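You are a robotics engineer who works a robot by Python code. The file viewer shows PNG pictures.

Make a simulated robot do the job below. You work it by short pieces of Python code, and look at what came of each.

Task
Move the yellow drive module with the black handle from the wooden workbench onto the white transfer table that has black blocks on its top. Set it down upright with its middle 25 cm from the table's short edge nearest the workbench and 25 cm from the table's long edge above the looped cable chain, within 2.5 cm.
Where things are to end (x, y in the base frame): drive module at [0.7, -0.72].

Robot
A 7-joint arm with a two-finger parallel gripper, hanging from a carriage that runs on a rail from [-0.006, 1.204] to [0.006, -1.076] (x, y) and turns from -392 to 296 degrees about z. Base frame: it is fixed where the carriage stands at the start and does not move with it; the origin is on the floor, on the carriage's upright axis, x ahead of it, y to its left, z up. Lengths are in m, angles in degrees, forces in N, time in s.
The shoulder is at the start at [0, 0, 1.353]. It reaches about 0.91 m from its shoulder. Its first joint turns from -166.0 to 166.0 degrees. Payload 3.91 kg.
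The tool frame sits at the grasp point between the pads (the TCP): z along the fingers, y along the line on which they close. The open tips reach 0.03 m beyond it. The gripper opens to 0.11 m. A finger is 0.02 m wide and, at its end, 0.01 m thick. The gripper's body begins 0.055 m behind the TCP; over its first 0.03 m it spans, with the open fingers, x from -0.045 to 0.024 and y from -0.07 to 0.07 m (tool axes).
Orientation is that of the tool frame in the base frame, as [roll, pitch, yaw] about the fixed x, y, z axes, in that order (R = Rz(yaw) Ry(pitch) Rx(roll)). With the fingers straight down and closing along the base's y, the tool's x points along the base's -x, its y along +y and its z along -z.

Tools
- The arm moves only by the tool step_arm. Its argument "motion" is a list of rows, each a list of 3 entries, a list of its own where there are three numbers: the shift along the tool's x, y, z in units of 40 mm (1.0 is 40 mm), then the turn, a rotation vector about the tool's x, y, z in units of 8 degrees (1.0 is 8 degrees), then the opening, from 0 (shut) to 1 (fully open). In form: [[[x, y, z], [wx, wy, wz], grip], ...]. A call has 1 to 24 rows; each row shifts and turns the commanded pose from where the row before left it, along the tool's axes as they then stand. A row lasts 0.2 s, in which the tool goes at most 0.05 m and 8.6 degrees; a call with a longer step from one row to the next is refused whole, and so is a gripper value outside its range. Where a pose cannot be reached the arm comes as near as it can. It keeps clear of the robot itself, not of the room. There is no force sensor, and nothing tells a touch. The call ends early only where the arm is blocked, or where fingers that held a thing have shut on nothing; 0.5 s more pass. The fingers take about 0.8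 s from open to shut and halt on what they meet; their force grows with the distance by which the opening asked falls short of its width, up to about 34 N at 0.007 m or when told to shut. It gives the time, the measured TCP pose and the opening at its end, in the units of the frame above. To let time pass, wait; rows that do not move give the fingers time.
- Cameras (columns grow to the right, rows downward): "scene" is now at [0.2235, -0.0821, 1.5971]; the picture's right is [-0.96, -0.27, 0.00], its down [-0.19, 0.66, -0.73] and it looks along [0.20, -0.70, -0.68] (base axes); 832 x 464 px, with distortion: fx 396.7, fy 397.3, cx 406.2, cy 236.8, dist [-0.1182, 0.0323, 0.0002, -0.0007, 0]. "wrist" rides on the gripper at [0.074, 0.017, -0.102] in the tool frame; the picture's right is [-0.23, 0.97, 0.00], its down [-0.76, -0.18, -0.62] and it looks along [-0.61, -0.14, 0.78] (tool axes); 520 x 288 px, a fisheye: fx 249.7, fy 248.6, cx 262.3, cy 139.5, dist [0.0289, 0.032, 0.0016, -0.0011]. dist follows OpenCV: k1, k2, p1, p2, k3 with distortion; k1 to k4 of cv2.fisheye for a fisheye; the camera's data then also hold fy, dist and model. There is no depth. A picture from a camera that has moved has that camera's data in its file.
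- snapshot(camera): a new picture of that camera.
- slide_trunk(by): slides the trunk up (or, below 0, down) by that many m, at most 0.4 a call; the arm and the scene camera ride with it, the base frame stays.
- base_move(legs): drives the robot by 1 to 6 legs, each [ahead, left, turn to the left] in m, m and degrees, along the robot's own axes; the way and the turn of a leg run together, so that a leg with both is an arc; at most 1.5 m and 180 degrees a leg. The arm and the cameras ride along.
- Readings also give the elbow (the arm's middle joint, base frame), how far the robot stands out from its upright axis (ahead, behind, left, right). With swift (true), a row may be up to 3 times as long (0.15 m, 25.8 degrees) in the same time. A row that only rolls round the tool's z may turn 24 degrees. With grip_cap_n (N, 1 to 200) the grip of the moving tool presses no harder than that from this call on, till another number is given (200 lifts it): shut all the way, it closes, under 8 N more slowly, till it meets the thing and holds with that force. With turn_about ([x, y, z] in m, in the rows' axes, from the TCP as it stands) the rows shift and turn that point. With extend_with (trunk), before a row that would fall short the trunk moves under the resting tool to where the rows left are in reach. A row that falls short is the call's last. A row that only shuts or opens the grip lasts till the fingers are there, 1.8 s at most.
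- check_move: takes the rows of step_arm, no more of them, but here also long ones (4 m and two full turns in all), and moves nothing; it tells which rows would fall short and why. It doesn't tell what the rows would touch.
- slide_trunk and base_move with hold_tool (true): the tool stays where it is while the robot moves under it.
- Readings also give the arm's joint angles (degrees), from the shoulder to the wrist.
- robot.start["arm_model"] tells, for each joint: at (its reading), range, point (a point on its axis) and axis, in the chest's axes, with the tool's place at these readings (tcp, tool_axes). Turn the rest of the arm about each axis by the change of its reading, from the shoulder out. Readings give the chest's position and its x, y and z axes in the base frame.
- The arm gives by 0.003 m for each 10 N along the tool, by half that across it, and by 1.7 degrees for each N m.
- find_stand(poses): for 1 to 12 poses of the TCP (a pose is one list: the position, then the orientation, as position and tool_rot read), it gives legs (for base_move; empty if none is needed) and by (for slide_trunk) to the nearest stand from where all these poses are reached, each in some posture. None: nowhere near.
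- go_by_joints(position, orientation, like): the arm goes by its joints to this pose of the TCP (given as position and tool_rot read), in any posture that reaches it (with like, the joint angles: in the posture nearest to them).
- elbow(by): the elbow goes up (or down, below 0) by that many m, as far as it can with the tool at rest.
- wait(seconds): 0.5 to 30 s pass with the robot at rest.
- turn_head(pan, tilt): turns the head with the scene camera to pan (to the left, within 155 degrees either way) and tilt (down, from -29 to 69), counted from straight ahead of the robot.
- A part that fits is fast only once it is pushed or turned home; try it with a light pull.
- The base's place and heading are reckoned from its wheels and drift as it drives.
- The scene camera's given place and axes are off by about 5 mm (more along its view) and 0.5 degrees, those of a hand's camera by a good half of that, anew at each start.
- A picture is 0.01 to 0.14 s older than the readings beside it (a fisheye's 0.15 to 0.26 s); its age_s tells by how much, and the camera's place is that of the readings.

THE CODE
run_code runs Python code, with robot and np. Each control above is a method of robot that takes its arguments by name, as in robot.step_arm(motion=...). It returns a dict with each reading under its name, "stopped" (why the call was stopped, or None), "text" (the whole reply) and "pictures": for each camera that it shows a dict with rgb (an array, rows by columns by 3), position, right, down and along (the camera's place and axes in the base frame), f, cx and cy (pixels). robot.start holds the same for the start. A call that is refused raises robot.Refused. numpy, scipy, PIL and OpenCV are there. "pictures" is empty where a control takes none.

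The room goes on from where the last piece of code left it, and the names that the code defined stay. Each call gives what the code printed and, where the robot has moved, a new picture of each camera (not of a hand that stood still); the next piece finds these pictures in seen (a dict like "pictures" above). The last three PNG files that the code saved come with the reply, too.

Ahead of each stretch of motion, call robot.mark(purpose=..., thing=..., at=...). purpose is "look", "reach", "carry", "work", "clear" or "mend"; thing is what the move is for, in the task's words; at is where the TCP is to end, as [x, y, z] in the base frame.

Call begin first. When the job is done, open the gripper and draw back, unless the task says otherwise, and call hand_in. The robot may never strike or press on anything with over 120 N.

Request:
begin()

```text
The code runs in /workdir/runs/start0.
clock: 0.0
position: [0.5201, -0.0978, 1.3869]
tool_rot: [-180.0, -0.1, 180.0]
gripper_width: 0.1099
joint angles: [53.2, 109.5, -74.9, 80.7, -72.3, 107.2, -147.2]
elbow: [0.2287, -0.2452, 1.4822]
trunk travel left (down, up): [-0.275, 0.305]
robot x, y, heading: [-0.0007, -0.0028, -0.1]
stands out: [0.574, 0.099, 0.099, 0.317]
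chest position: [-0.0008, -0.0008, 1.353]
chest axes: [[1.0, 0.0, 0.0], [0.0, 1.0, 0.0], [0.0, 0.0, 1.0]]
head pan, tilt: [-74.0, 43.0]
at 0 s; pictures: scene, wrist
```

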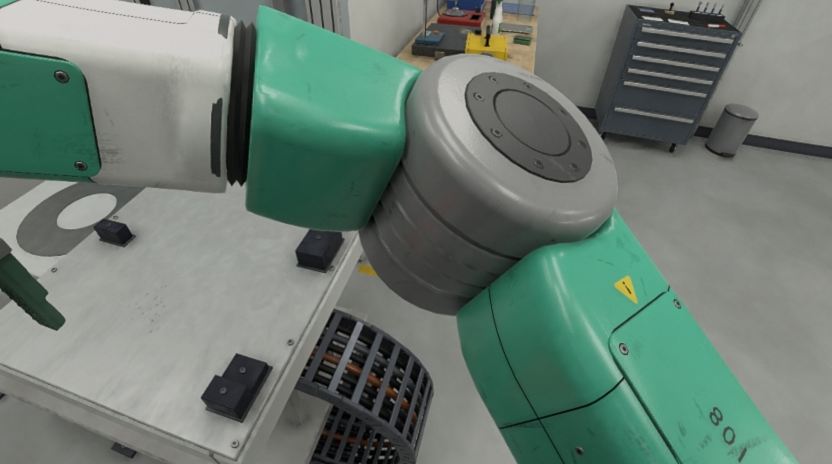

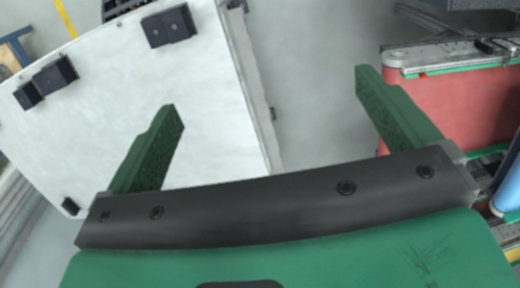

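```python
s=robot.start
for k,v in s.items():
    if k!='pictures': print(k,':',v)
for c,p in s['pictures'].items():
    print(c,{k:(v if k!='rgb' else v.shape) for k,v in p.items()})
from PIL import Image
im=Image.fromarray(s['pictures']['scene']['rgb']); im.crop((380,0,580,110)).resize((1000,550),Image.LANCZOS).save('a.png')
im=Image.fromarray(s['pictures']['wrist']['rgb']); im.resize((1300,720),Image.LANCZOS).save('b.png')
```

```text
stopped : None
text : clock: 0.0
position: [0.5201, -0.0978, 1.3869]
tool_rot: [-180.0, -0.1, 180.0]
gripper_width: 0.1099
joint angles: [53.2, 109.5, -74.9, 80.7, -72.3, 107.2, -147.2]
elbow: [0.2287, -0.2452, 1.4822]
trunk travel left (down, up): [-0.275, 0.305]
robot x, y, heading: [-0.0007, -0.0028, -0.1]
stands out: [0.574, 0.099, 0.099, 0.317]
chest position: [-0.0008, -0.0008, 1.353]
chest axes: [[1.0, 0.0, 0.0], [0.0, 1.0, 0.0], [0.0, 0.0, 1.0]]
head pan, tilt: [-74.0, 43.0]
clock : 0.0
position : [0.5201, -0.0978, 1.3869]
tool_rot : [-180.0, -0.1, 180.0]
gripper_width : 0.1099
joint angles : [53.2, 109.5, -74.9, 80.7, -72.3, 107.2, -147.2]
elbow : [0.2287, -0.2452, 1.4822]
trunk travel left (down, up) : [-0.275, 0.305]
robot x, y, heading : [-0.0007, -0.0028, -0.1]
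stands out : [0.574, 0.099, 0.099, 0.317]
chest position : [-0.0008, -0.0008, 1.353]
chest axes : [[1.0, 0.0, 0.0], [0.0, 1.0, 0.0], [0.0, 0.0, 1.0]]
head pan, tilt : [-74.0, 43.0]
arm_model : {'at': [53.21, 109.5, -74.93, 80.7, -72.34, 107.2, -147.23], 'range': [[-164.0, 164.0], [-66.0, 124.0], [-147.0, 147.0], [2.0, 147.0], [-164.0, 164.0], [-115.0, 115.0], [-172.0, 172.0]], 'point': [[0.0, 0.0, 0.1028], [0.0, 0.0, 0.0], [0.0602, -0.0805, 0.0356], [0.2278, -0.2442, 0.1279], [0.3328, -0.219, 0.1714], [0.5209, -0.0979, 0.2407], [0.5209, -0.0979, 0.1707]], 'axis': [[0.0, 0.0, -1.0], [-0.8009, -0.5988, 0.0], [0.5645, -0.7549, 0.3338], [-0.4012, 0.1025, 0.9102], [0.8031, 0.5172, 0.2958], [-0.5414, 0.8407, 0.0], [0.0001, 0.0001, -1.0]], 'slides': [False, False, False, False, False, False, False], 'tcp': [0.5209, -0.0979, 0.0357], 'tool_axes': [[-1.0, -0.0003, -0.0001], [-0.0003, 1.0, 0.0001], [0.0001, 0.0001, -1.0]]}
scene {'position': array([ 0.2235, -0.0821,  1.5971]), 'right': array([-0.9615, -0.2749,  0.    ]), 'down': array([-0.1874,  0.6554, -0.7316]), 'along': array([ 0.2011, -0.7035, -0.6817]), 'f': 396.7, 'cx': 406.2, 'cy': 236.8, 'fy': 397.3, 'dist': array([-0.1182,  0.0323,  0.0002, -0.0007,  0.    ]), 'model': 'radial', 'age_s': 0.04, 'rgb': (464, 832, 3)}
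wrist {'position': array([ 0.4471, -0.08  ,  1.4891]), 'right': array([2.276e-01, 9.738e-01, 5.000e-04]), 'down': array([ 0.7619, -0.1783,  0.6227]), 'along': array([ 0.6064, -0.1413, -0.7825]), 'f': 249.7, 'cx': 262.3, 'cy': 139.5, 'fy': 248.6, 'dist': array([ 0.0289,  0.032 ,  0.0016, -0.0011]), 'model': 'fisheye', 'age_s': 0.249, 'rgb': (288, 520, 3)}
at 0 s; pictures: a.png, b.png
```

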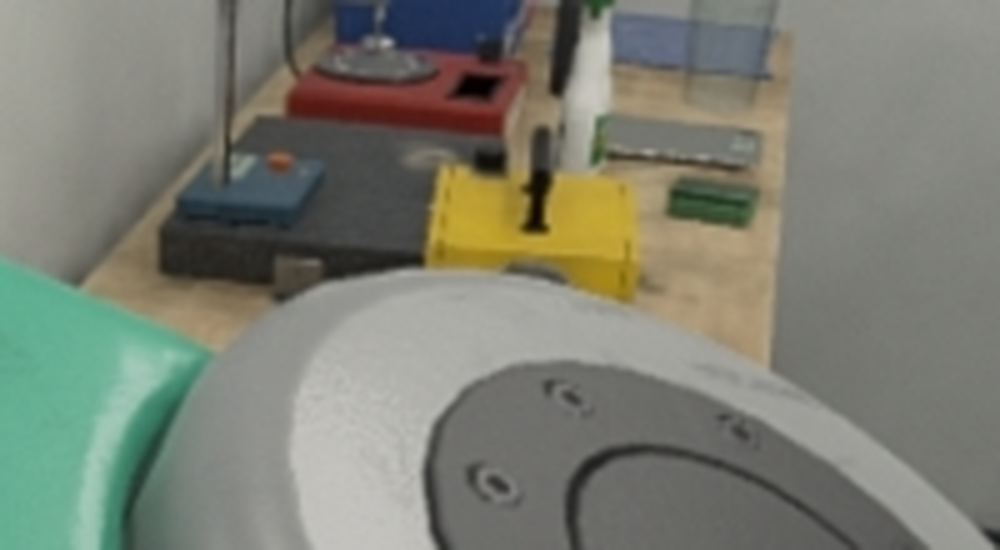

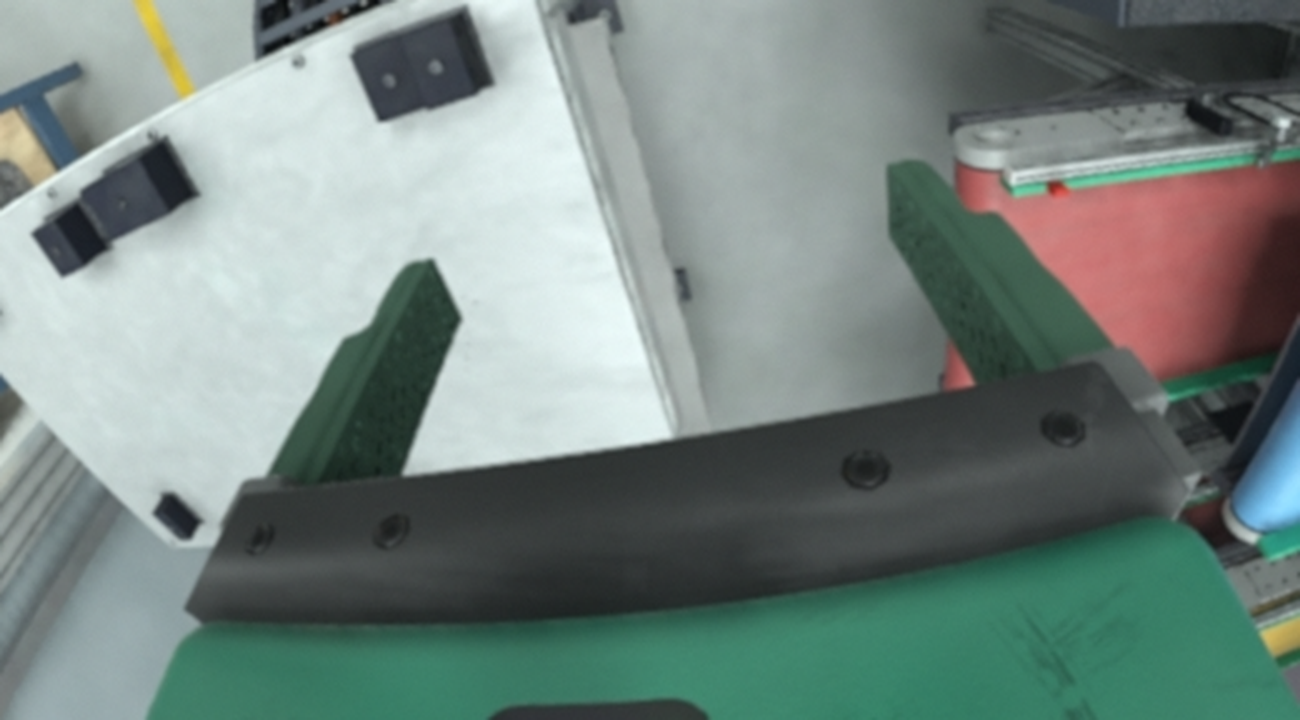

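```python
import cv2
from scipy.spatial.transform import Rotation as Rot
def K(p): return np.array([[p['f'],0,p['cx']],[0,p['fy'],p['cy']],[0,0,1.]])
def Rc(p): return np.array([p['right'],p['down'],p['along']]).T
def ray(p,u,v):
    pt=np.array([[[u,v]]],float)
    if p['model']=='fisheye': x=cv2.fisheye.undistortPoints(pt,K(p),np.array(p['dist']))[0,0]
    else: x=cv2.undistortPointsIter(pt,K(p),np.array(p['dist']),None,None,(3,100,1e-9))[0,0]
    d=Rc(p)@np.array([x[0],x[1],1]); return np.array(p['position']),d/np.linalg.norm(d)
def proj(p,P):
    P=np.atleast_2d(np.array(P,float)); X=(P-p['position'])@Rc(p)
    if p['model']=='fisheye': uv=cv2.fisheye.projectPoints(X[None],np.zeros(3),np.zeros(3),K(p),np.array(p['dist']))[0].reshape(-1,2)
    else: uv=cv2.projectPoints(X,np.zeros(3),np.zeros(3),K(p),np.array(p['dist']))[0].reshape(-1,2)
    return uv
def onz(p,u,v,z):
    o,d=ray(p,u,v); return o+d*(z-o[2])/d[2]
def tri(*obs):
    A=np.zeros((3,3));b=np.zeros(3);rs=[]
    for p,u,v in obs:
        o,d=ray(p,u,v);M=np.eye(3)-np.outer(d,d);A+=M;b+=M@o;rs.append((o,M))
    X=np.linalg.solve(A,b); return X,[round(float(np.linalg.norm(M@(X-o))),4) for o,M in rs]
from PIL import ImageDraw
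def crop(p,box,sc,name,pts=None,grid=None):
    im=Image.fromarray(p['rgb']).crop(box).resize((int((box[2]-box[0])*sc),int((box[3]-box[1])*sc)),Image.BICUBIC)
    d=ImageDraw.Draw(im)
    if grid:
        for u in range(-(-box[0]//grid)*grid,box[2],grid):
            x=(u+.5-box[0])*sc; d.line([x,0,x,8],fill=(255,0,0)); d.text((x+2,8),str(u),fill=(255,0,0))
        for v in range(-(-box[1]//grid)*grid,box[3],grid):
            y=(v+.5-box[1])*sc; d.line([0,y,8,y],fill=(255,0,0)); d.text((10,y-4),str(v),fill=(255,0,0))
    if pts is not None:
        for u,v in pts:
            x=(u+.5-box[0])*sc;y=(v+.5-box[1])*sc; d.ellipse([x-2,y-2,x+2,y+2],outline=(255,0,0))
    im.save(name)
S0=s['pictures']['scene'];W0=s['pictures']['wrist']
np.set_printoptions(precision=4,suppress=True)
crop(S0,(170,200,400,464),4,'a.png',grid=20)
crop(W0,(0,0,260,130),5,'b.png',grid=20)
```

```text
at 0 s; pictures: a.png, b.png
```

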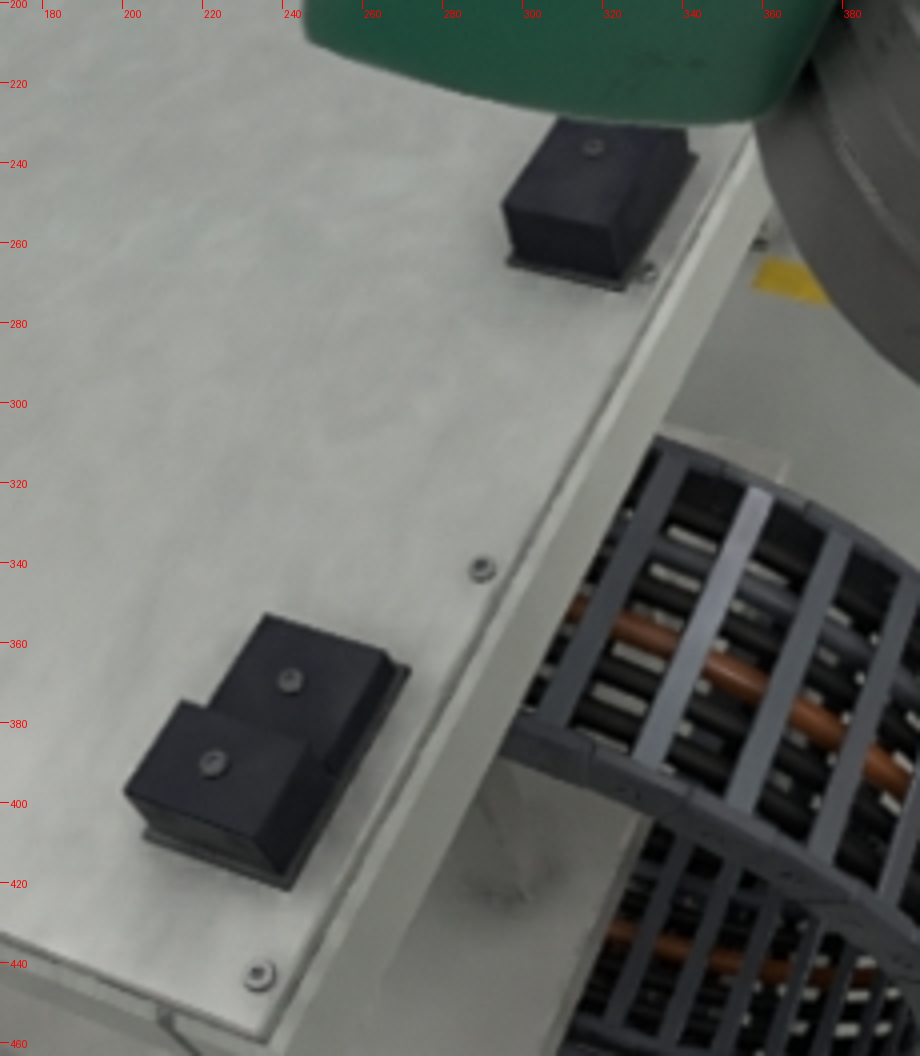

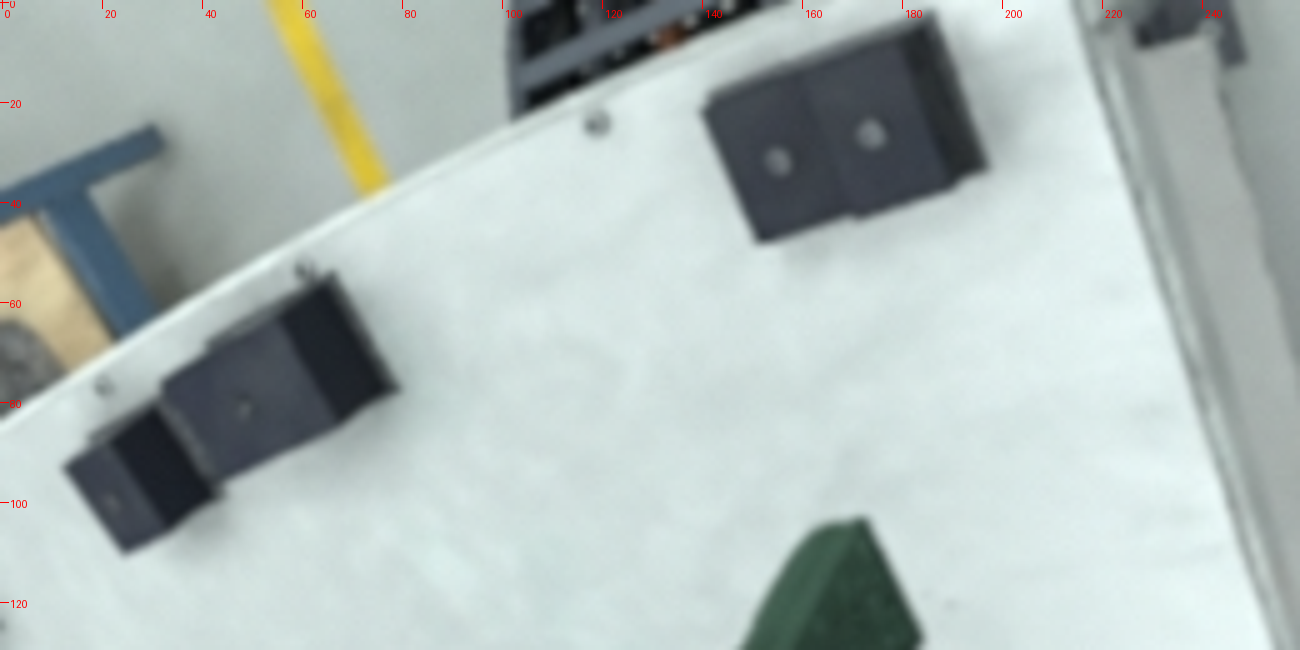

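```python
def sc(x,y): return (170+x/4-.5,200+y/4-.5)
def wc(x,y): return (x/5-.5,y/5-.5)
for n,a,b in [('screw2',(482,570),(597,123)),('screw3',(647,272),(305,270)),('b1',(214,763),(871,133)),('b2',(290,680),(778,161)),('b3',(593,147),(244,405)),('b1c',(143,836),(989,168)),('b3c',(506,264),(400,389))]:
    print(n,tri((S0,*sc(*a)),(W0,*wc(*b))))
for z in (0.85,0.9,0.95):
    print(z,onz(S0,*sc(263,1040),z),onz(S0,*sc(745,130),z),onz(W0,70,218,z),onz(W0,0,147,z),onz(W0,0,85,z))
    print('   module',onz(S0,487,45,z+.08),onz(S0,487,27,z+0.15))
```

```text
screw2 (array([ 0.458 , -0.3176,  1.1208]), [0.0052, 0.0052])
screw3 (array([ 0.4594, -0.4648,  1.1176]), [0.0059, 0.0059])
b1 (array([ 0.4876, -0.2165,  1.156 ]), [0.0044, 0.0044])
b2 (array([ 0.4881, -0.2526,  1.142 ]), [0.0046, 0.0046])
b3 (array([ 0.491 , -0.4937,  1.1522]), [0.0066, 0.0066])
b1c (array([ 0.5117, -0.1969,  1.1292]), [0.0048, 0.0048])
b3c (array([ 0.5155, -0.45  ,  1.12  ]), [0.0064, 0.0064])
0.85 [ 0.5771 -0.209   0.85  ] [ 0.5853 -0.8332  0.85  ] [ 1.2665 -1.4504  0.85  ] [ 0.694  -1.4643  0.85  ] [ 0.4502 -1.1169  0.85  ]
   module [ 0.4173 -2.3752  0.93  ] [ 0.437  -2.4714  1.    ]
0.9 [ 0.5535 -0.2005  0.9   ] [ 0.5611 -0.7829  0.9   ] [ 1.2024 -1.3432  0.9   ] [ 0.6747 -1.356   0.9   ] [ 0.4499 -1.0358  0.9   ]
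   module [ 0.4028 -2.2034  0.98  ] [ 0.4191 -2.2713  1.05  ]
0.95 [ 0.5298 -0.192   0.95  ] [ 0.5369 -0.7326  0.95  ] [ 1.1383 -1.236   0.95  ] [ 0.6554 -1.2477  0.95  ] [ 0.4497 -0.9547  0.95  ]
   module [ 0.3883 -2.0315  1.03  ] [ 0.4013 -2.0712  1.1   ]
at 0 s; pictures: none, as the robot has not moved
```

```python
robot.mark(purpose="look",thing="yellow drive module and transfer table",at=[0.52,-0.098,1.387])
r=robot.elbow(by=-0.13); print(r['text'])
```

```text
clock: 0.7
position: [0.5201, -0.0979, 1.3871]
tool_rot: [179.9, -0.1, 180.0]
gripper_width: 0.1099
joint angles: [50.9, 103.0, -67.3, 80.7, -79.8, 114.0, -145.4]
elbow: [0.2458, -0.246, 1.4469]
out of reach, approached as far as the arm can: row 1
trunk travel left (down, up): [-0.275, 0.305]
robot x, y, heading: [-0.0007, -0.0028, -0.1]
stands out: [0.576, 0.1, 0.1, 0.317]
chest position: [-0.0008, -0.0007, 1.3531]
chest axes: [[1.0, 0.0, 0.0], [0.0, 1.0, 0.0001], [0.0, -0.0001, 1.0]]
head pan, tilt: [-74.0, 43.0]
at 1 s; pictures: scene, wrist
```

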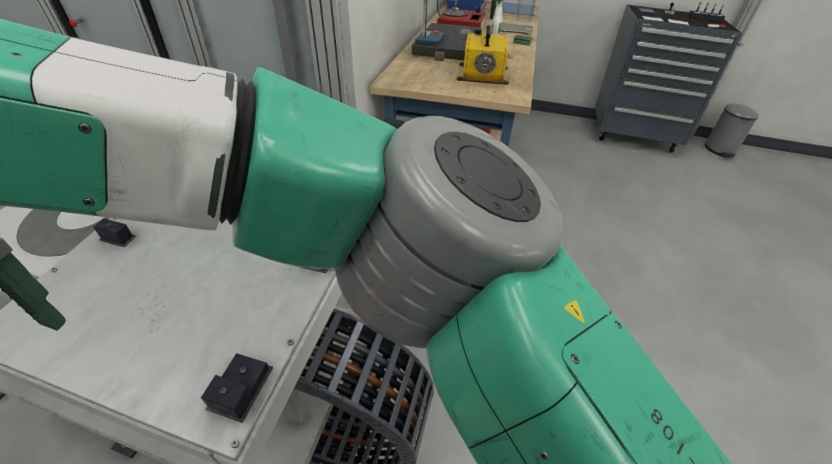

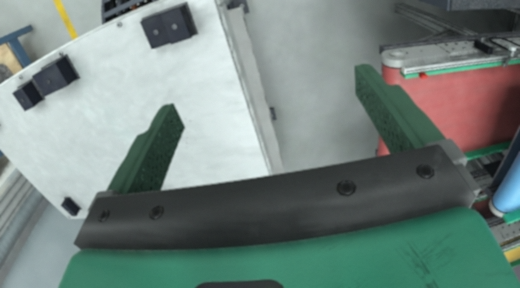

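```python
S1=seen['scene'];W1=seen['wrist']
def avg(cam,n=6):
    ps=[robot.snapshot(camera=cam)['pictures'][cam] for i in range(n)]
    p=dict(ps[-1]); p['rgb']=np.mean([q['rgb'].astype(float) for q in ps],0).round().astype(np.uint8); return p
S1=avg('scene');W1=avg('wrist')
print(S1['position'],S1['along'],W1['position'],W1['along'])
crop(S1,(360,0,560,130),6,'a.png',grid=20)
crop(S1,(450,15,525,90),12,'b.png',grid=10)
for z in (0.85,0.9,0.95,1.0,1.05):
    print(z,onz(S1,370,88,z),onz(S1,530,107,z),onz(S1,457,78,z),onz(S1,508,84,z))
print(robot.check_move(motion=[[[0,0,0.1],[0,0,0],1]])['text'])
```

```text
[ 0.2235 -0.0821  1.5972] [ 0.2011 -0.7034 -0.6817] [ 0.4471 -0.0803  1.4893] [ 0.6062 -0.1401 -0.7829]
0.85 [ 0.8945 -1.8032  0.85  ] [ 0.1484 -1.8119  0.85  ] [ 0.5195 -2.0468  0.85  ] [ 0.2648 -2.0493  0.85  ]
0.9 [ 0.8496 -1.688   0.9   ] [ 0.1535 -1.6961  0.9   ] [ 0.4997 -1.9153  0.9   ] [ 0.262  -1.9177  0.9   ]
0.95 [ 0.8047 -1.5728  0.95  ] [ 0.1585 -1.5804  0.95  ] [ 0.4799 -1.7838  0.95  ] [ 0.2593 -1.786   0.95  ]
1.0 [ 0.7598 -1.4577  1.    ] [ 0.1635 -1.4646  1.    ] [ 0.4601 -1.6523  1.    ] [ 0.2565 -1.6544  1.    ]
1.05 [ 0.7149 -1.3425  1.05  ] [ 0.1685 -1.3489  1.05  ] [ 0.4403 -1.5209  1.05  ] [ 0.2537 -1.5228  1.05  ]
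every row is in reach
at 1 s; pictures: scene, wrist, a.png, b.png
```

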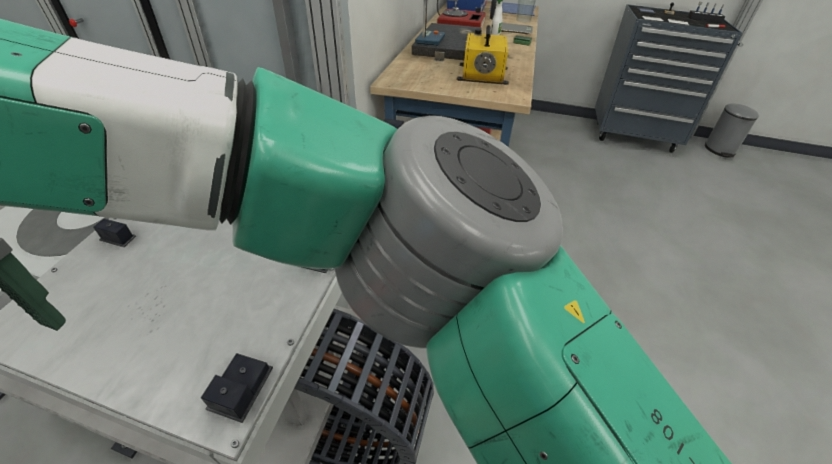

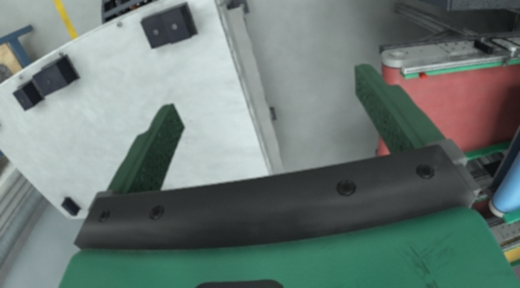

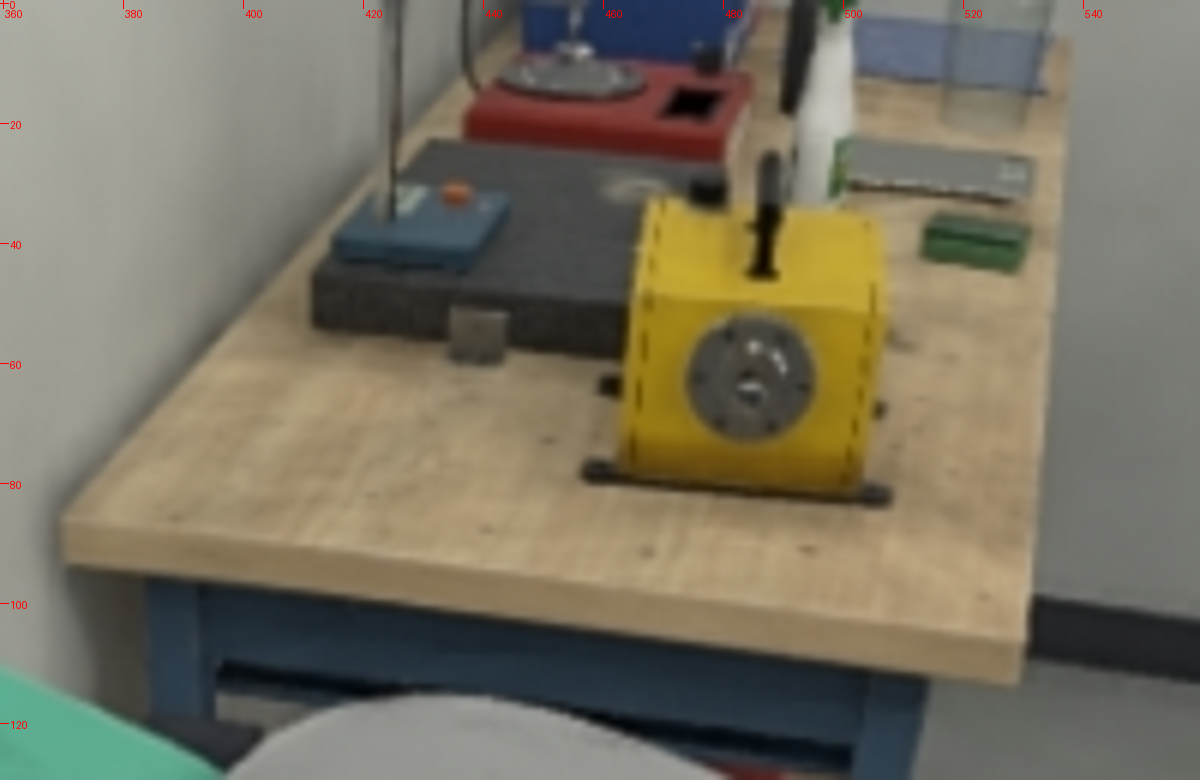

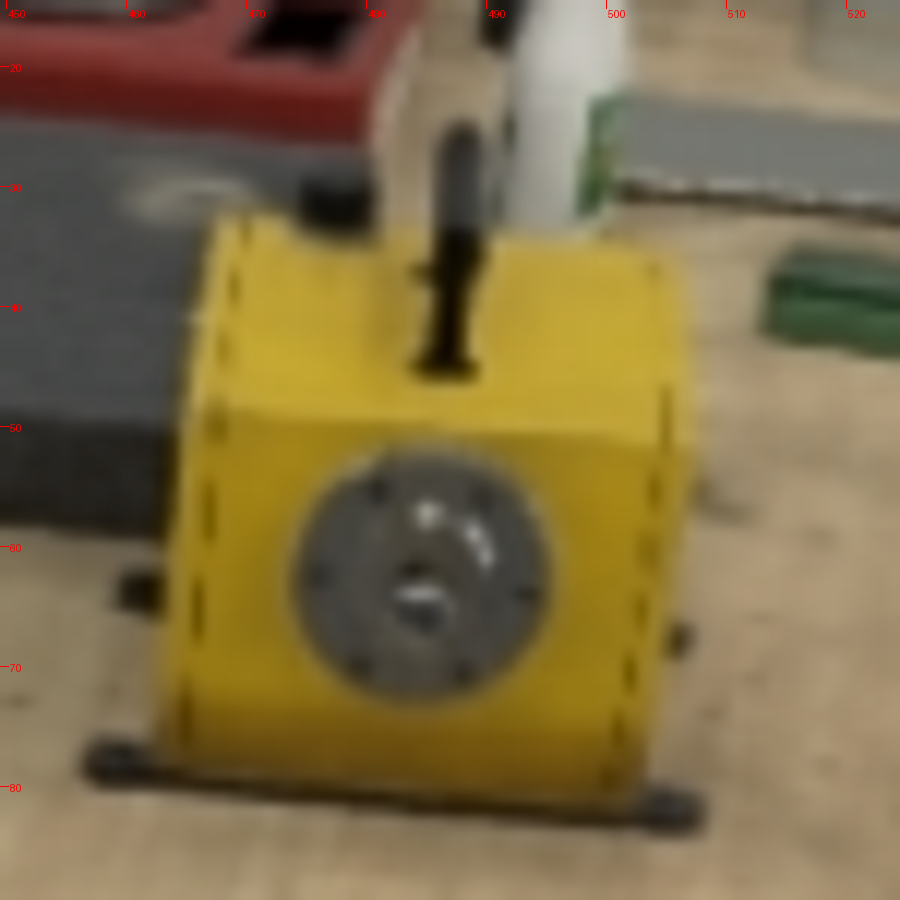

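```python
robot.mark(purpose="look",thing="way to the wooden workbench",at=[0.52,-0.098,1.387])
r=robot.turn_head(pan=-70,tilt=22); print(r['text'])
S2=avg('scene'); print(S2['position'])
```

```text
clock: 1.9
position: [0.5202, -0.0977, 1.3869]
tool_rot: [-180.0, -0.1, 180.0]
gripper_width: 0.1099
joint angles: [50.9, 103.1, -67.4, 80.7, -79.8, 114.0, -145.4]
elbow: [0.2414, -0.2462, 1.4469]
trunk travel left (down, up): [-0.275, 0.305]
robot x, y, heading: [-0.0007, -0.0028, -0.1]
stands out: [0.576, 0.1, 0.1, 0.317]
chest position: [-0.0008, -0.0008, 1.3531]
chest axes: [[1.0, 0.0, 0.0], [0.0, 1.0, 0.0], [0.0, 0.0, 1.0]]
head pan, tilt: [-69.9, 22.2]
[ 0.233  -0.0902  1.6306]
at 2 s; pictures: scene, wrist
```

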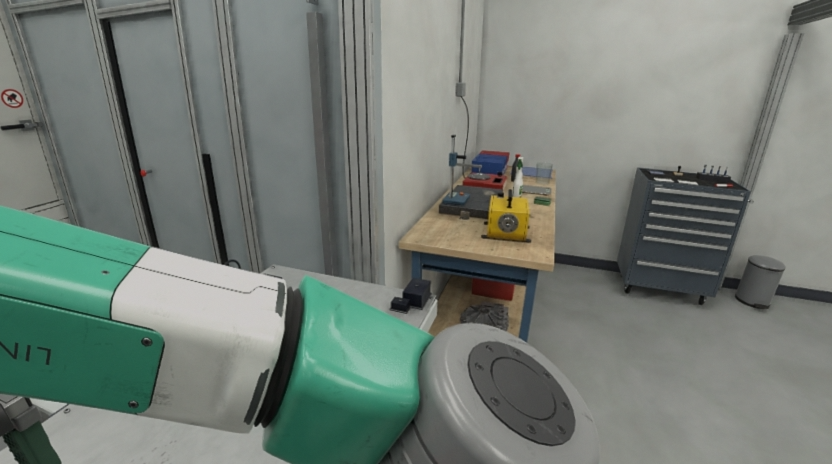

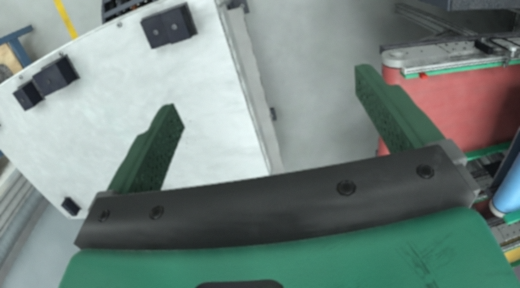

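```python
crop(S2,(240,220,480,350),5,'a.png',grid=20)
crop(S2,(390,120,570,280),6,'b.png',grid=20)
for z in (1.08,1.10,1.12):
    print(z,onz(S2,436,299,z),onz(S2,274,265,z))
o,d=ray(S2,383,200)
for y in (-1,-1.2,-1.4): print(o+d*(y-o[1])/d[1])
```

```text
1.08 [ 0.4717 -0.9754  1.08  ] [ 1.0092 -0.9945  1.08  ]
1.1 [ 0.463  -0.9432  1.1   ] [ 0.981  -0.9617  1.1   ]
1.12 [ 0.4543 -0.9111  1.12  ] [ 0.9528 -0.9288  1.12  ]
[ 0.6295 -1.      1.3305]
[ 0.7166 -1.2     1.2645]
[ 0.8038 -1.4     1.1985]
at 2 s; pictures: a.png, b.png
```

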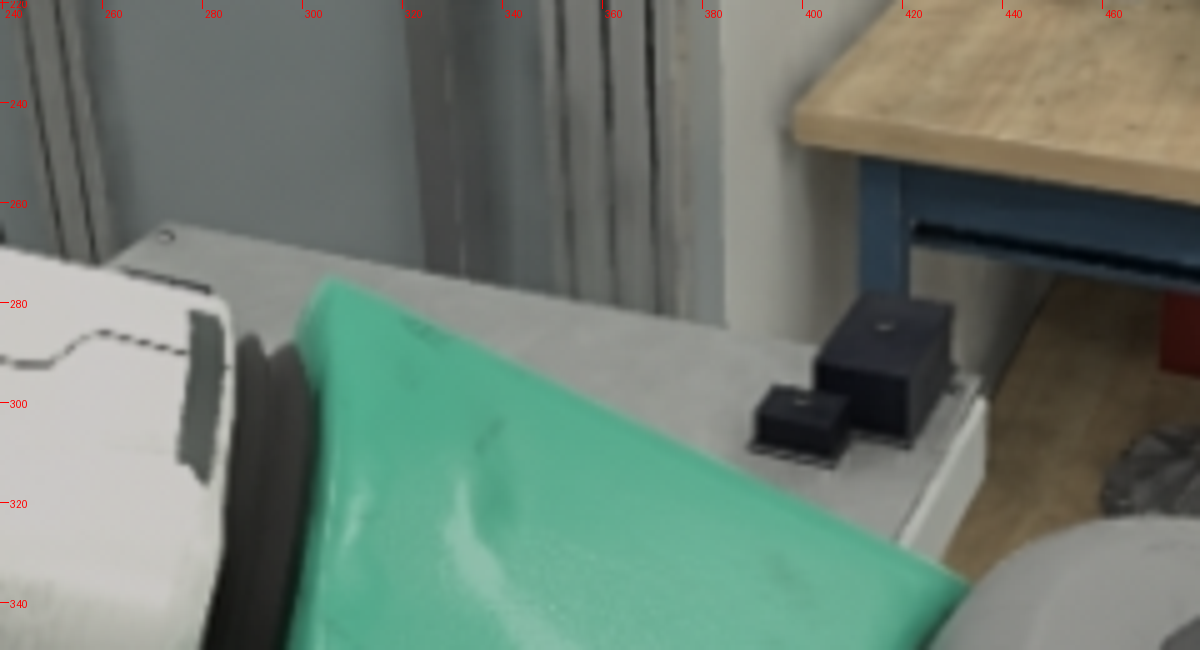

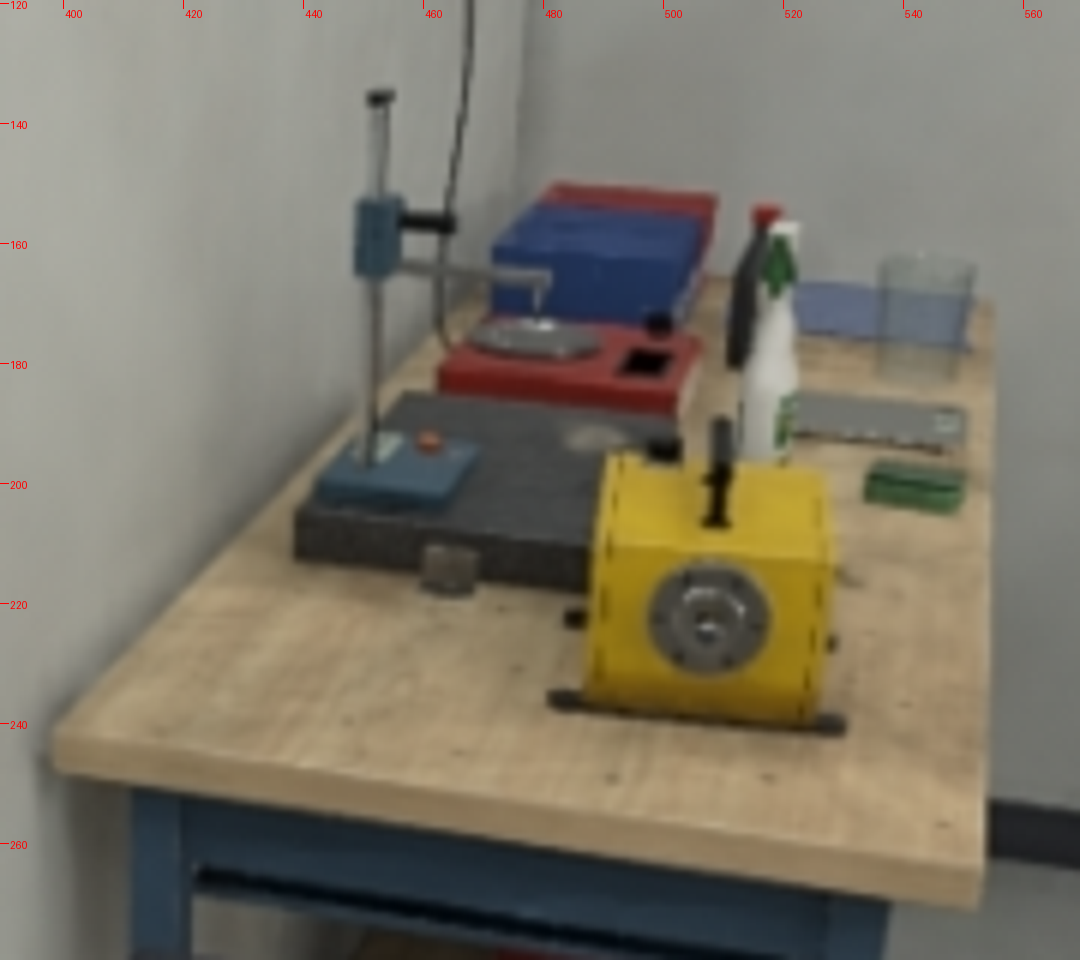

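```python
robot.mark(purpose="reach",thing="yellow drive module",at=[0.523,-0.72,1.387])
r=robot.base_move(legs=[[0.004,-0.62,0]]); print(r['text'])
S3=avg('scene');W3=avg('wrist'); print(S3['position'],W3['position'])
crop(W3,(0,0,520,288),2.5,'b.png',grid=20)
```

```text
clock: 5.5
position: [0.5245, -0.7192, 1.3884]
tool_rot: [-180.0, -0.1, -179.8]
gripper_width: 0.1099
joint angles: [50.9, 103.1, -67.4, 80.7, -79.7, 114.0, -145.4]
elbow: [0.2477, -0.8667, 1.4489]
trunk travel left (down, up): [-0.275, 0.305]
robot x, y, heading: [0.0027, -0.6182, 0.0]
stands out: [0.576, 0.1, 0.1, 0.317]
chest position: [0.0032, -0.6227, 1.3528]
chest axes: [[1.0, 0.003, 0.0], [-0.003, 1.0, 0.0], [0.0, 0.0, 1.0]]
head pan, tilt: [-69.9, 22.1]
[ 0.2369 -0.7119  1.6306] [ 0.4505 -0.702   1.4891]
at 6 s; pictures: scene, wrist, b.png
```

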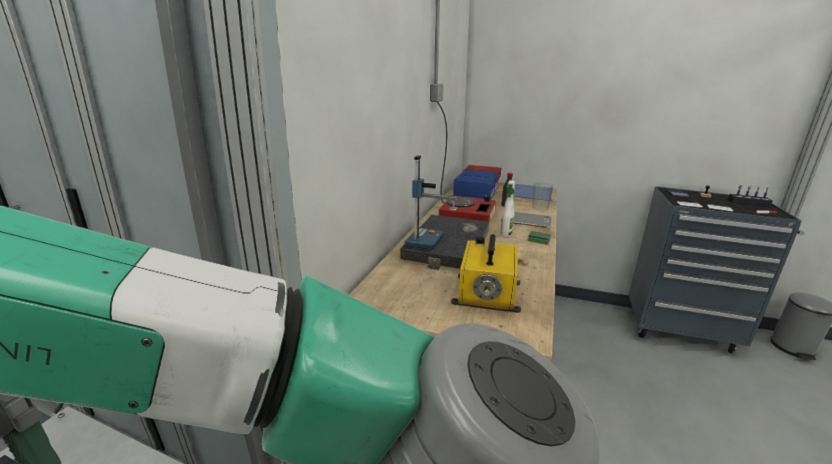

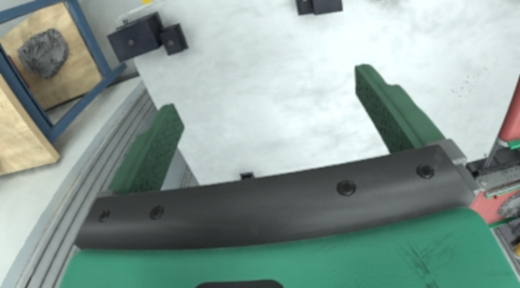

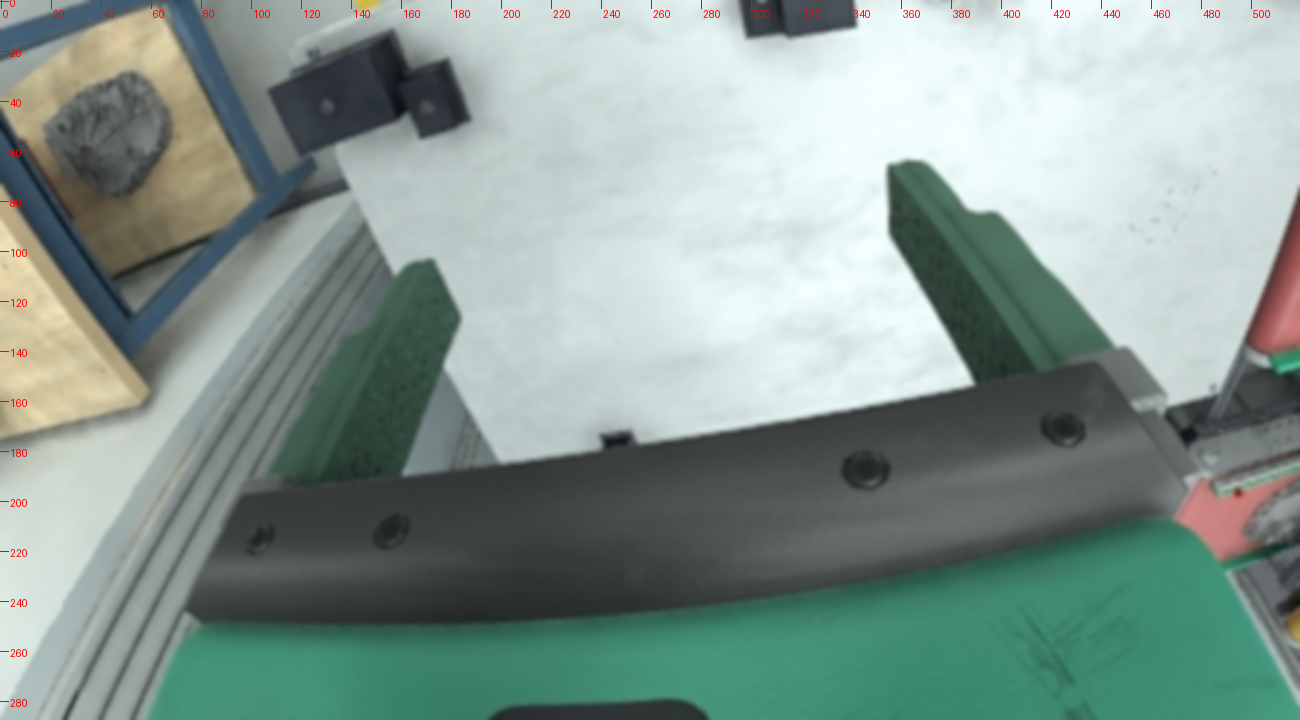

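```python
crop(S3,(440,225,535,320),10,'a.png',grid=10)
crop(S2,(470,180,545,250),12,'b.png',grid=10)
crop(W3,(90,0,360,110),5,'c.png',grid=20)
```

```text
at 6 s; pictures: a.png, b.png, c.png
```

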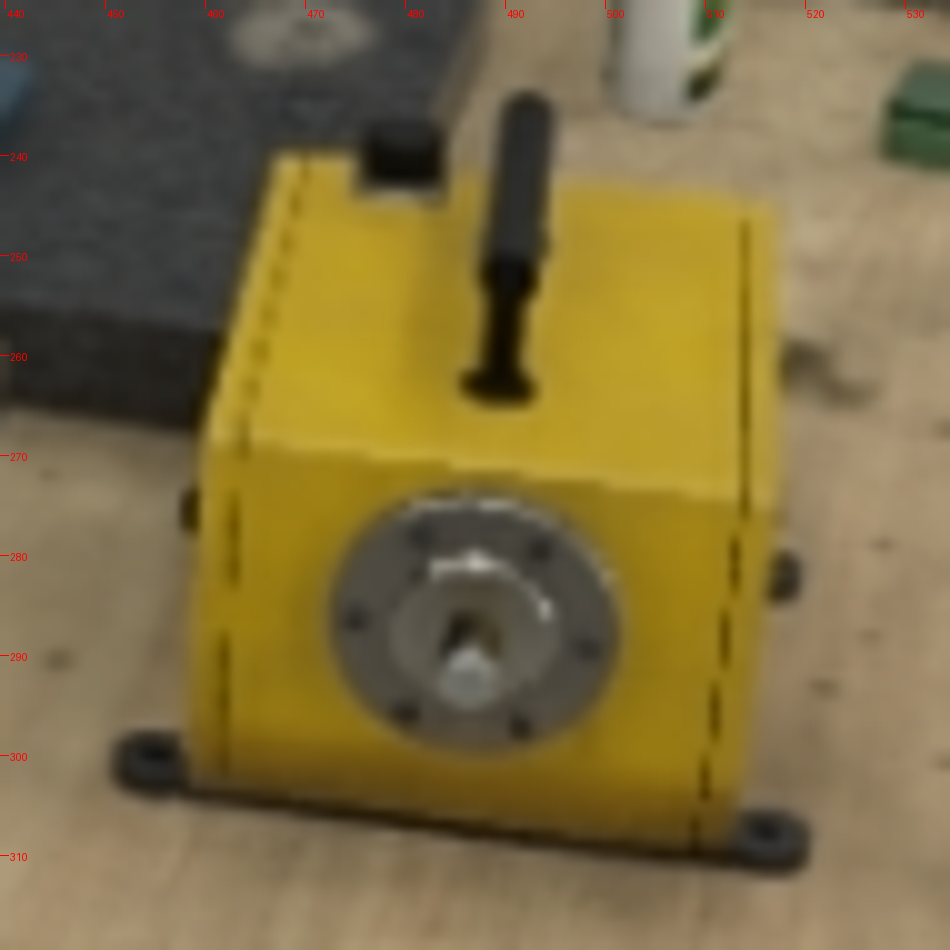

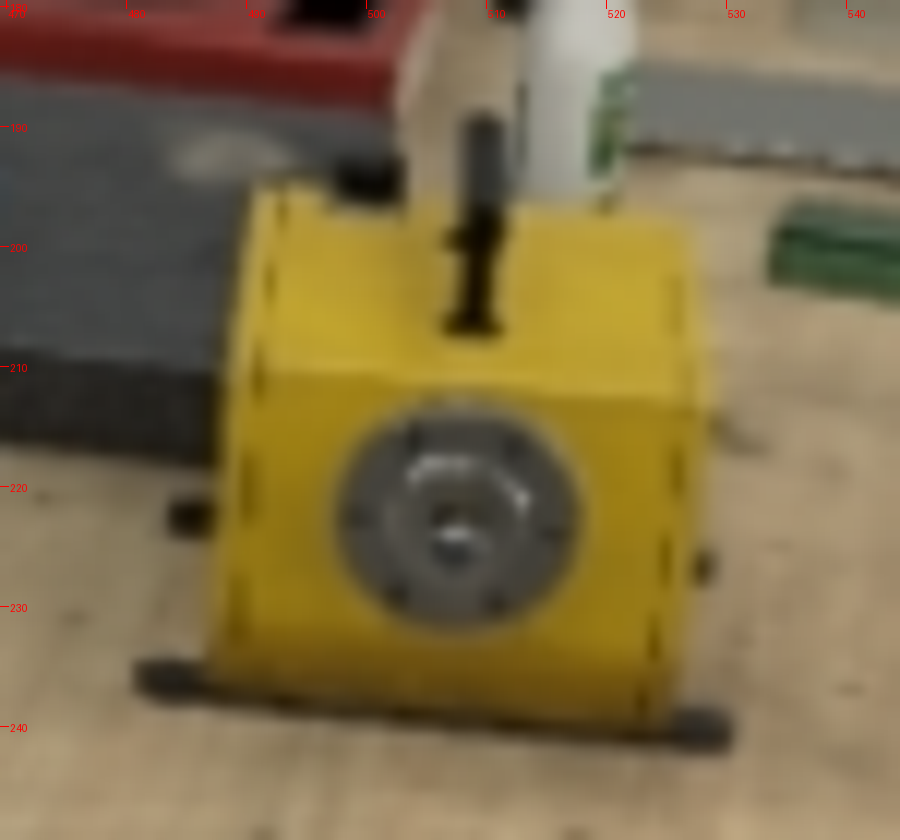

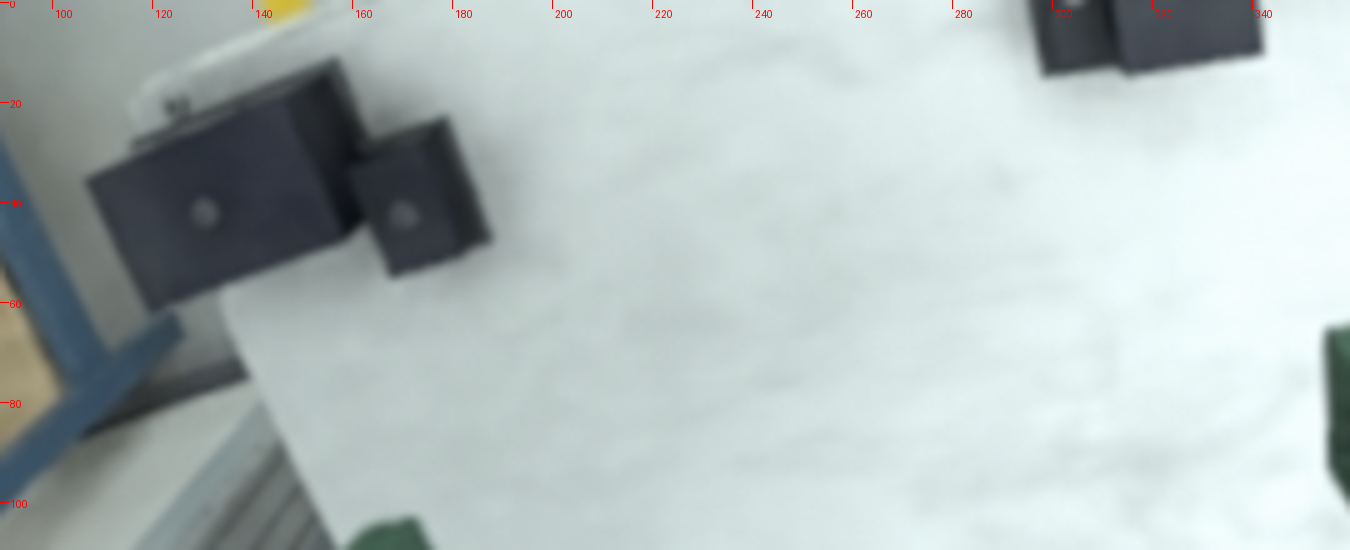

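```python
def px(box,scl): return lambda x,y:(box[0]+x/scl-.5,box[1]+y/scl-.5)
a=px((440,225),10);b=px((470,180),12);c=px((90,0),5);d2=px((240,220),5)
M={'footL':((152,757),(167,675)),'footR':((768,833),(700,727)),'topFL':((205,440),(225,368)),'topFR':((778,503),(714,408)),'topBL':((275,153),(253,182)),'topBR':((780,203),(692,220)),
'postF':((498,388),(472,327)),'hfar':((528,95),(486,114)),'hnear':((510,258),(481,210)),'disc':((473,622),(458,517)),'cap':((403,150),(370,178))}
for n,(p,q) in M.items(): print(n,tri((S3,*a(*p)),(S2,*b(*q))))
print('big',tri((W3,*c(205,213)),(S2,*d2(885,326))))
print('small',tri((W3,*c(403,215)),(S2,*d2(802,398))))
print('smallbase',tri((W3,*c(493,241)),(S2,*d2(747,449))))
print('smallbase2',tri((W3,*c(446,118)),(S2,*d2(835,466))))
print('b3 top corner',tri((W3,*c(1264,53)),(W0,*wc(340,424))), tri((W3,*c(1264,53)),(S0,*sc(502,204))))
print('b4 top corner',tri((W3,*c(1042,77)),(W0,*wc(124,555))))
print('b3 top corner2',tri((W3,*c(1127,76)),(W0,*wc(218,483))))
print('bench corner',tri((W3,59,159),(S2,398.5,241)))
for z in (1.09,1.10,1.11,1.12):
    print(z,onz(W3,*c(125,92),z),onz(W3,*c(222,300),z),onz(W3,*c(335,540),z),onz(W3,199,184,z),onz(W3,*c(320,10),z))
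```

```text
footL (array([ 0.4866, -1.867 ,  0.9207]), [0.0009, 0.0009])
footR (array([ 0.2797, -1.8909,  0.9188]), [0.0, 0.0])
topFL (array([ 0.4676, -1.8295,  1.0632]), [0.0014, 0.0014])
topFR (array([ 0.2875, -1.8405,  1.066 ]), [0.0002, 0.0002])
topBL (array([ 0.4897, -2.0331,  1.0793]), [0.0013, 0.0013])
topBR (array([ 0.3105, -2.057 ,  1.076 ]), [0.0011, 0.0011])
postF (array([ 0.3804, -1.8647,  1.0794]), [0.0007, 0.0007])
hfar (array([ 0.3945, -1.9949,  1.1287]), [0.0001, 0.0001])
hnear (array([ 0.3803, -1.8605,  1.1266]), [0.0012, 0.0012])
disc (array([ 0.3756, -1.8216,  1.0179]), [0.0001, 0.0001])
cap (array([ 0.4425, -2.0343,  1.0862]), [0.0003, 0.0003])
big (array([ 0.4963, -0.9022,  1.1578]), [0.0061, 0.0061])
small (array([ 0.5204, -0.8528,  1.1391]), [0.0065, 0.0065])
smallbase (array([ 0.5427, -0.8387,  1.1136]), [0.0072, 0.0072])
smallbase2 (array([ 0.4993, -0.8388,  1.1145]), [0.0059, 0.0059])
b3 top corner (array([ 0.5395, -0.5768,  1.0315]), [0.0072, 0.0072]) (array([ 0.5698, -0.5663,  1.0324]), [0.0243, 0.0243])
b4 top corner (array([ 0.5274, -0.666 ,  1.1129]), [0.0011, 0.0011])
b3 top corner2 (array([ 0.533 , -0.6339,  1.0683]), [0.0068, 0.0068])
bench corner (array([ 0.7465, -1.4278,  1.0293]), [0.0066, 0.0066])
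1.09 [ 0.4492 -0.9562  1.09  ] [ 0.5307 -0.9551  1.09  ] [ 0.6354 -0.957   1.09  ] [ 0.8626 -0.957   1.09  ] [ 0.4494 -0.8777  1.09  ]
1.1 [ 0.4492 -0.9498  1.1   ] [ 0.5286 -0.9487  1.1   ] [ 0.6308 -0.9506  1.1   ] [ 0.8523 -0.9506  1.1   ] [ 0.4495 -0.8733  1.1   ]
1.11 [ 0.4492 -0.9435  1.11  ] [ 0.5266 -0.9424  1.11  ] [ 0.6262 -0.9442  1.11  ] [ 0.842  -0.9442  1.11  ] [ 0.4495 -0.8689  1.11  ]
1.12 [ 0.4493 -0.9371  1.12  ] [ 0.5246 -0.936   1.12  ] [ 0.6215 -0.9379  1.12  ] [ 0.8316 -0.9378  1.12  ] [ 0.4495 -0.8645  1.12  ]
at 6 s; pictures: none, as the robot has not moved
```

```python
crop(S2,(540,220,800,320),5,'a.png',grid=20)
crop(S3,(540,270,832,370),4.5,'b.png',grid=20)
crop(S0,(0,170,200,350),5,'c.png',grid=20)
print(onz(S2,626,294,0),onz(S3,640,338,0))
print(onz(S2,701,305,0),onz(S3,731,354,0))
print(onz(S0,155,310,1.11),onz(W3,465,85,1.11))
print(onz(S0,113,232,1.12),onz(W0,70,205,1.12),onz(W3,246,176,1.12))
print(onz(W3,*c(1264,53),1.15),onz(W0,*wc(340,424),1.15),onz(S0,*sc(502,204),1.15))
print(onz(W3,*c(1042,77),1.15),onz(W0,*wc(124,555),1.15))
```

```text
[-0.5361 -3.2985  0.    ] [-0.5348 -3.292   0.    ]
[-1.1185 -3.3029  0.    ] [-1.1133 -3.2846  0.    ]
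[ 0.6993 -0.3152  1.11  ] [ 0.6993 -0.3425  1.11  ]
[ 0.904  -0.4342  1.12  ] [ 0.8533 -0.7988  1.12  ] [ 0.8277 -0.8249  1.12  ]
[ 0.522 -0.609  1.15 ] [ 0.5102 -0.4469  1.15  ] [ 0.5184 -0.4633  1.15  ]
[ 0.5189 -0.6695  1.15  ] [ 0.5205 -0.6084  1.15  ]
at 6 s; pictures: a.png, b.png, c.png
```

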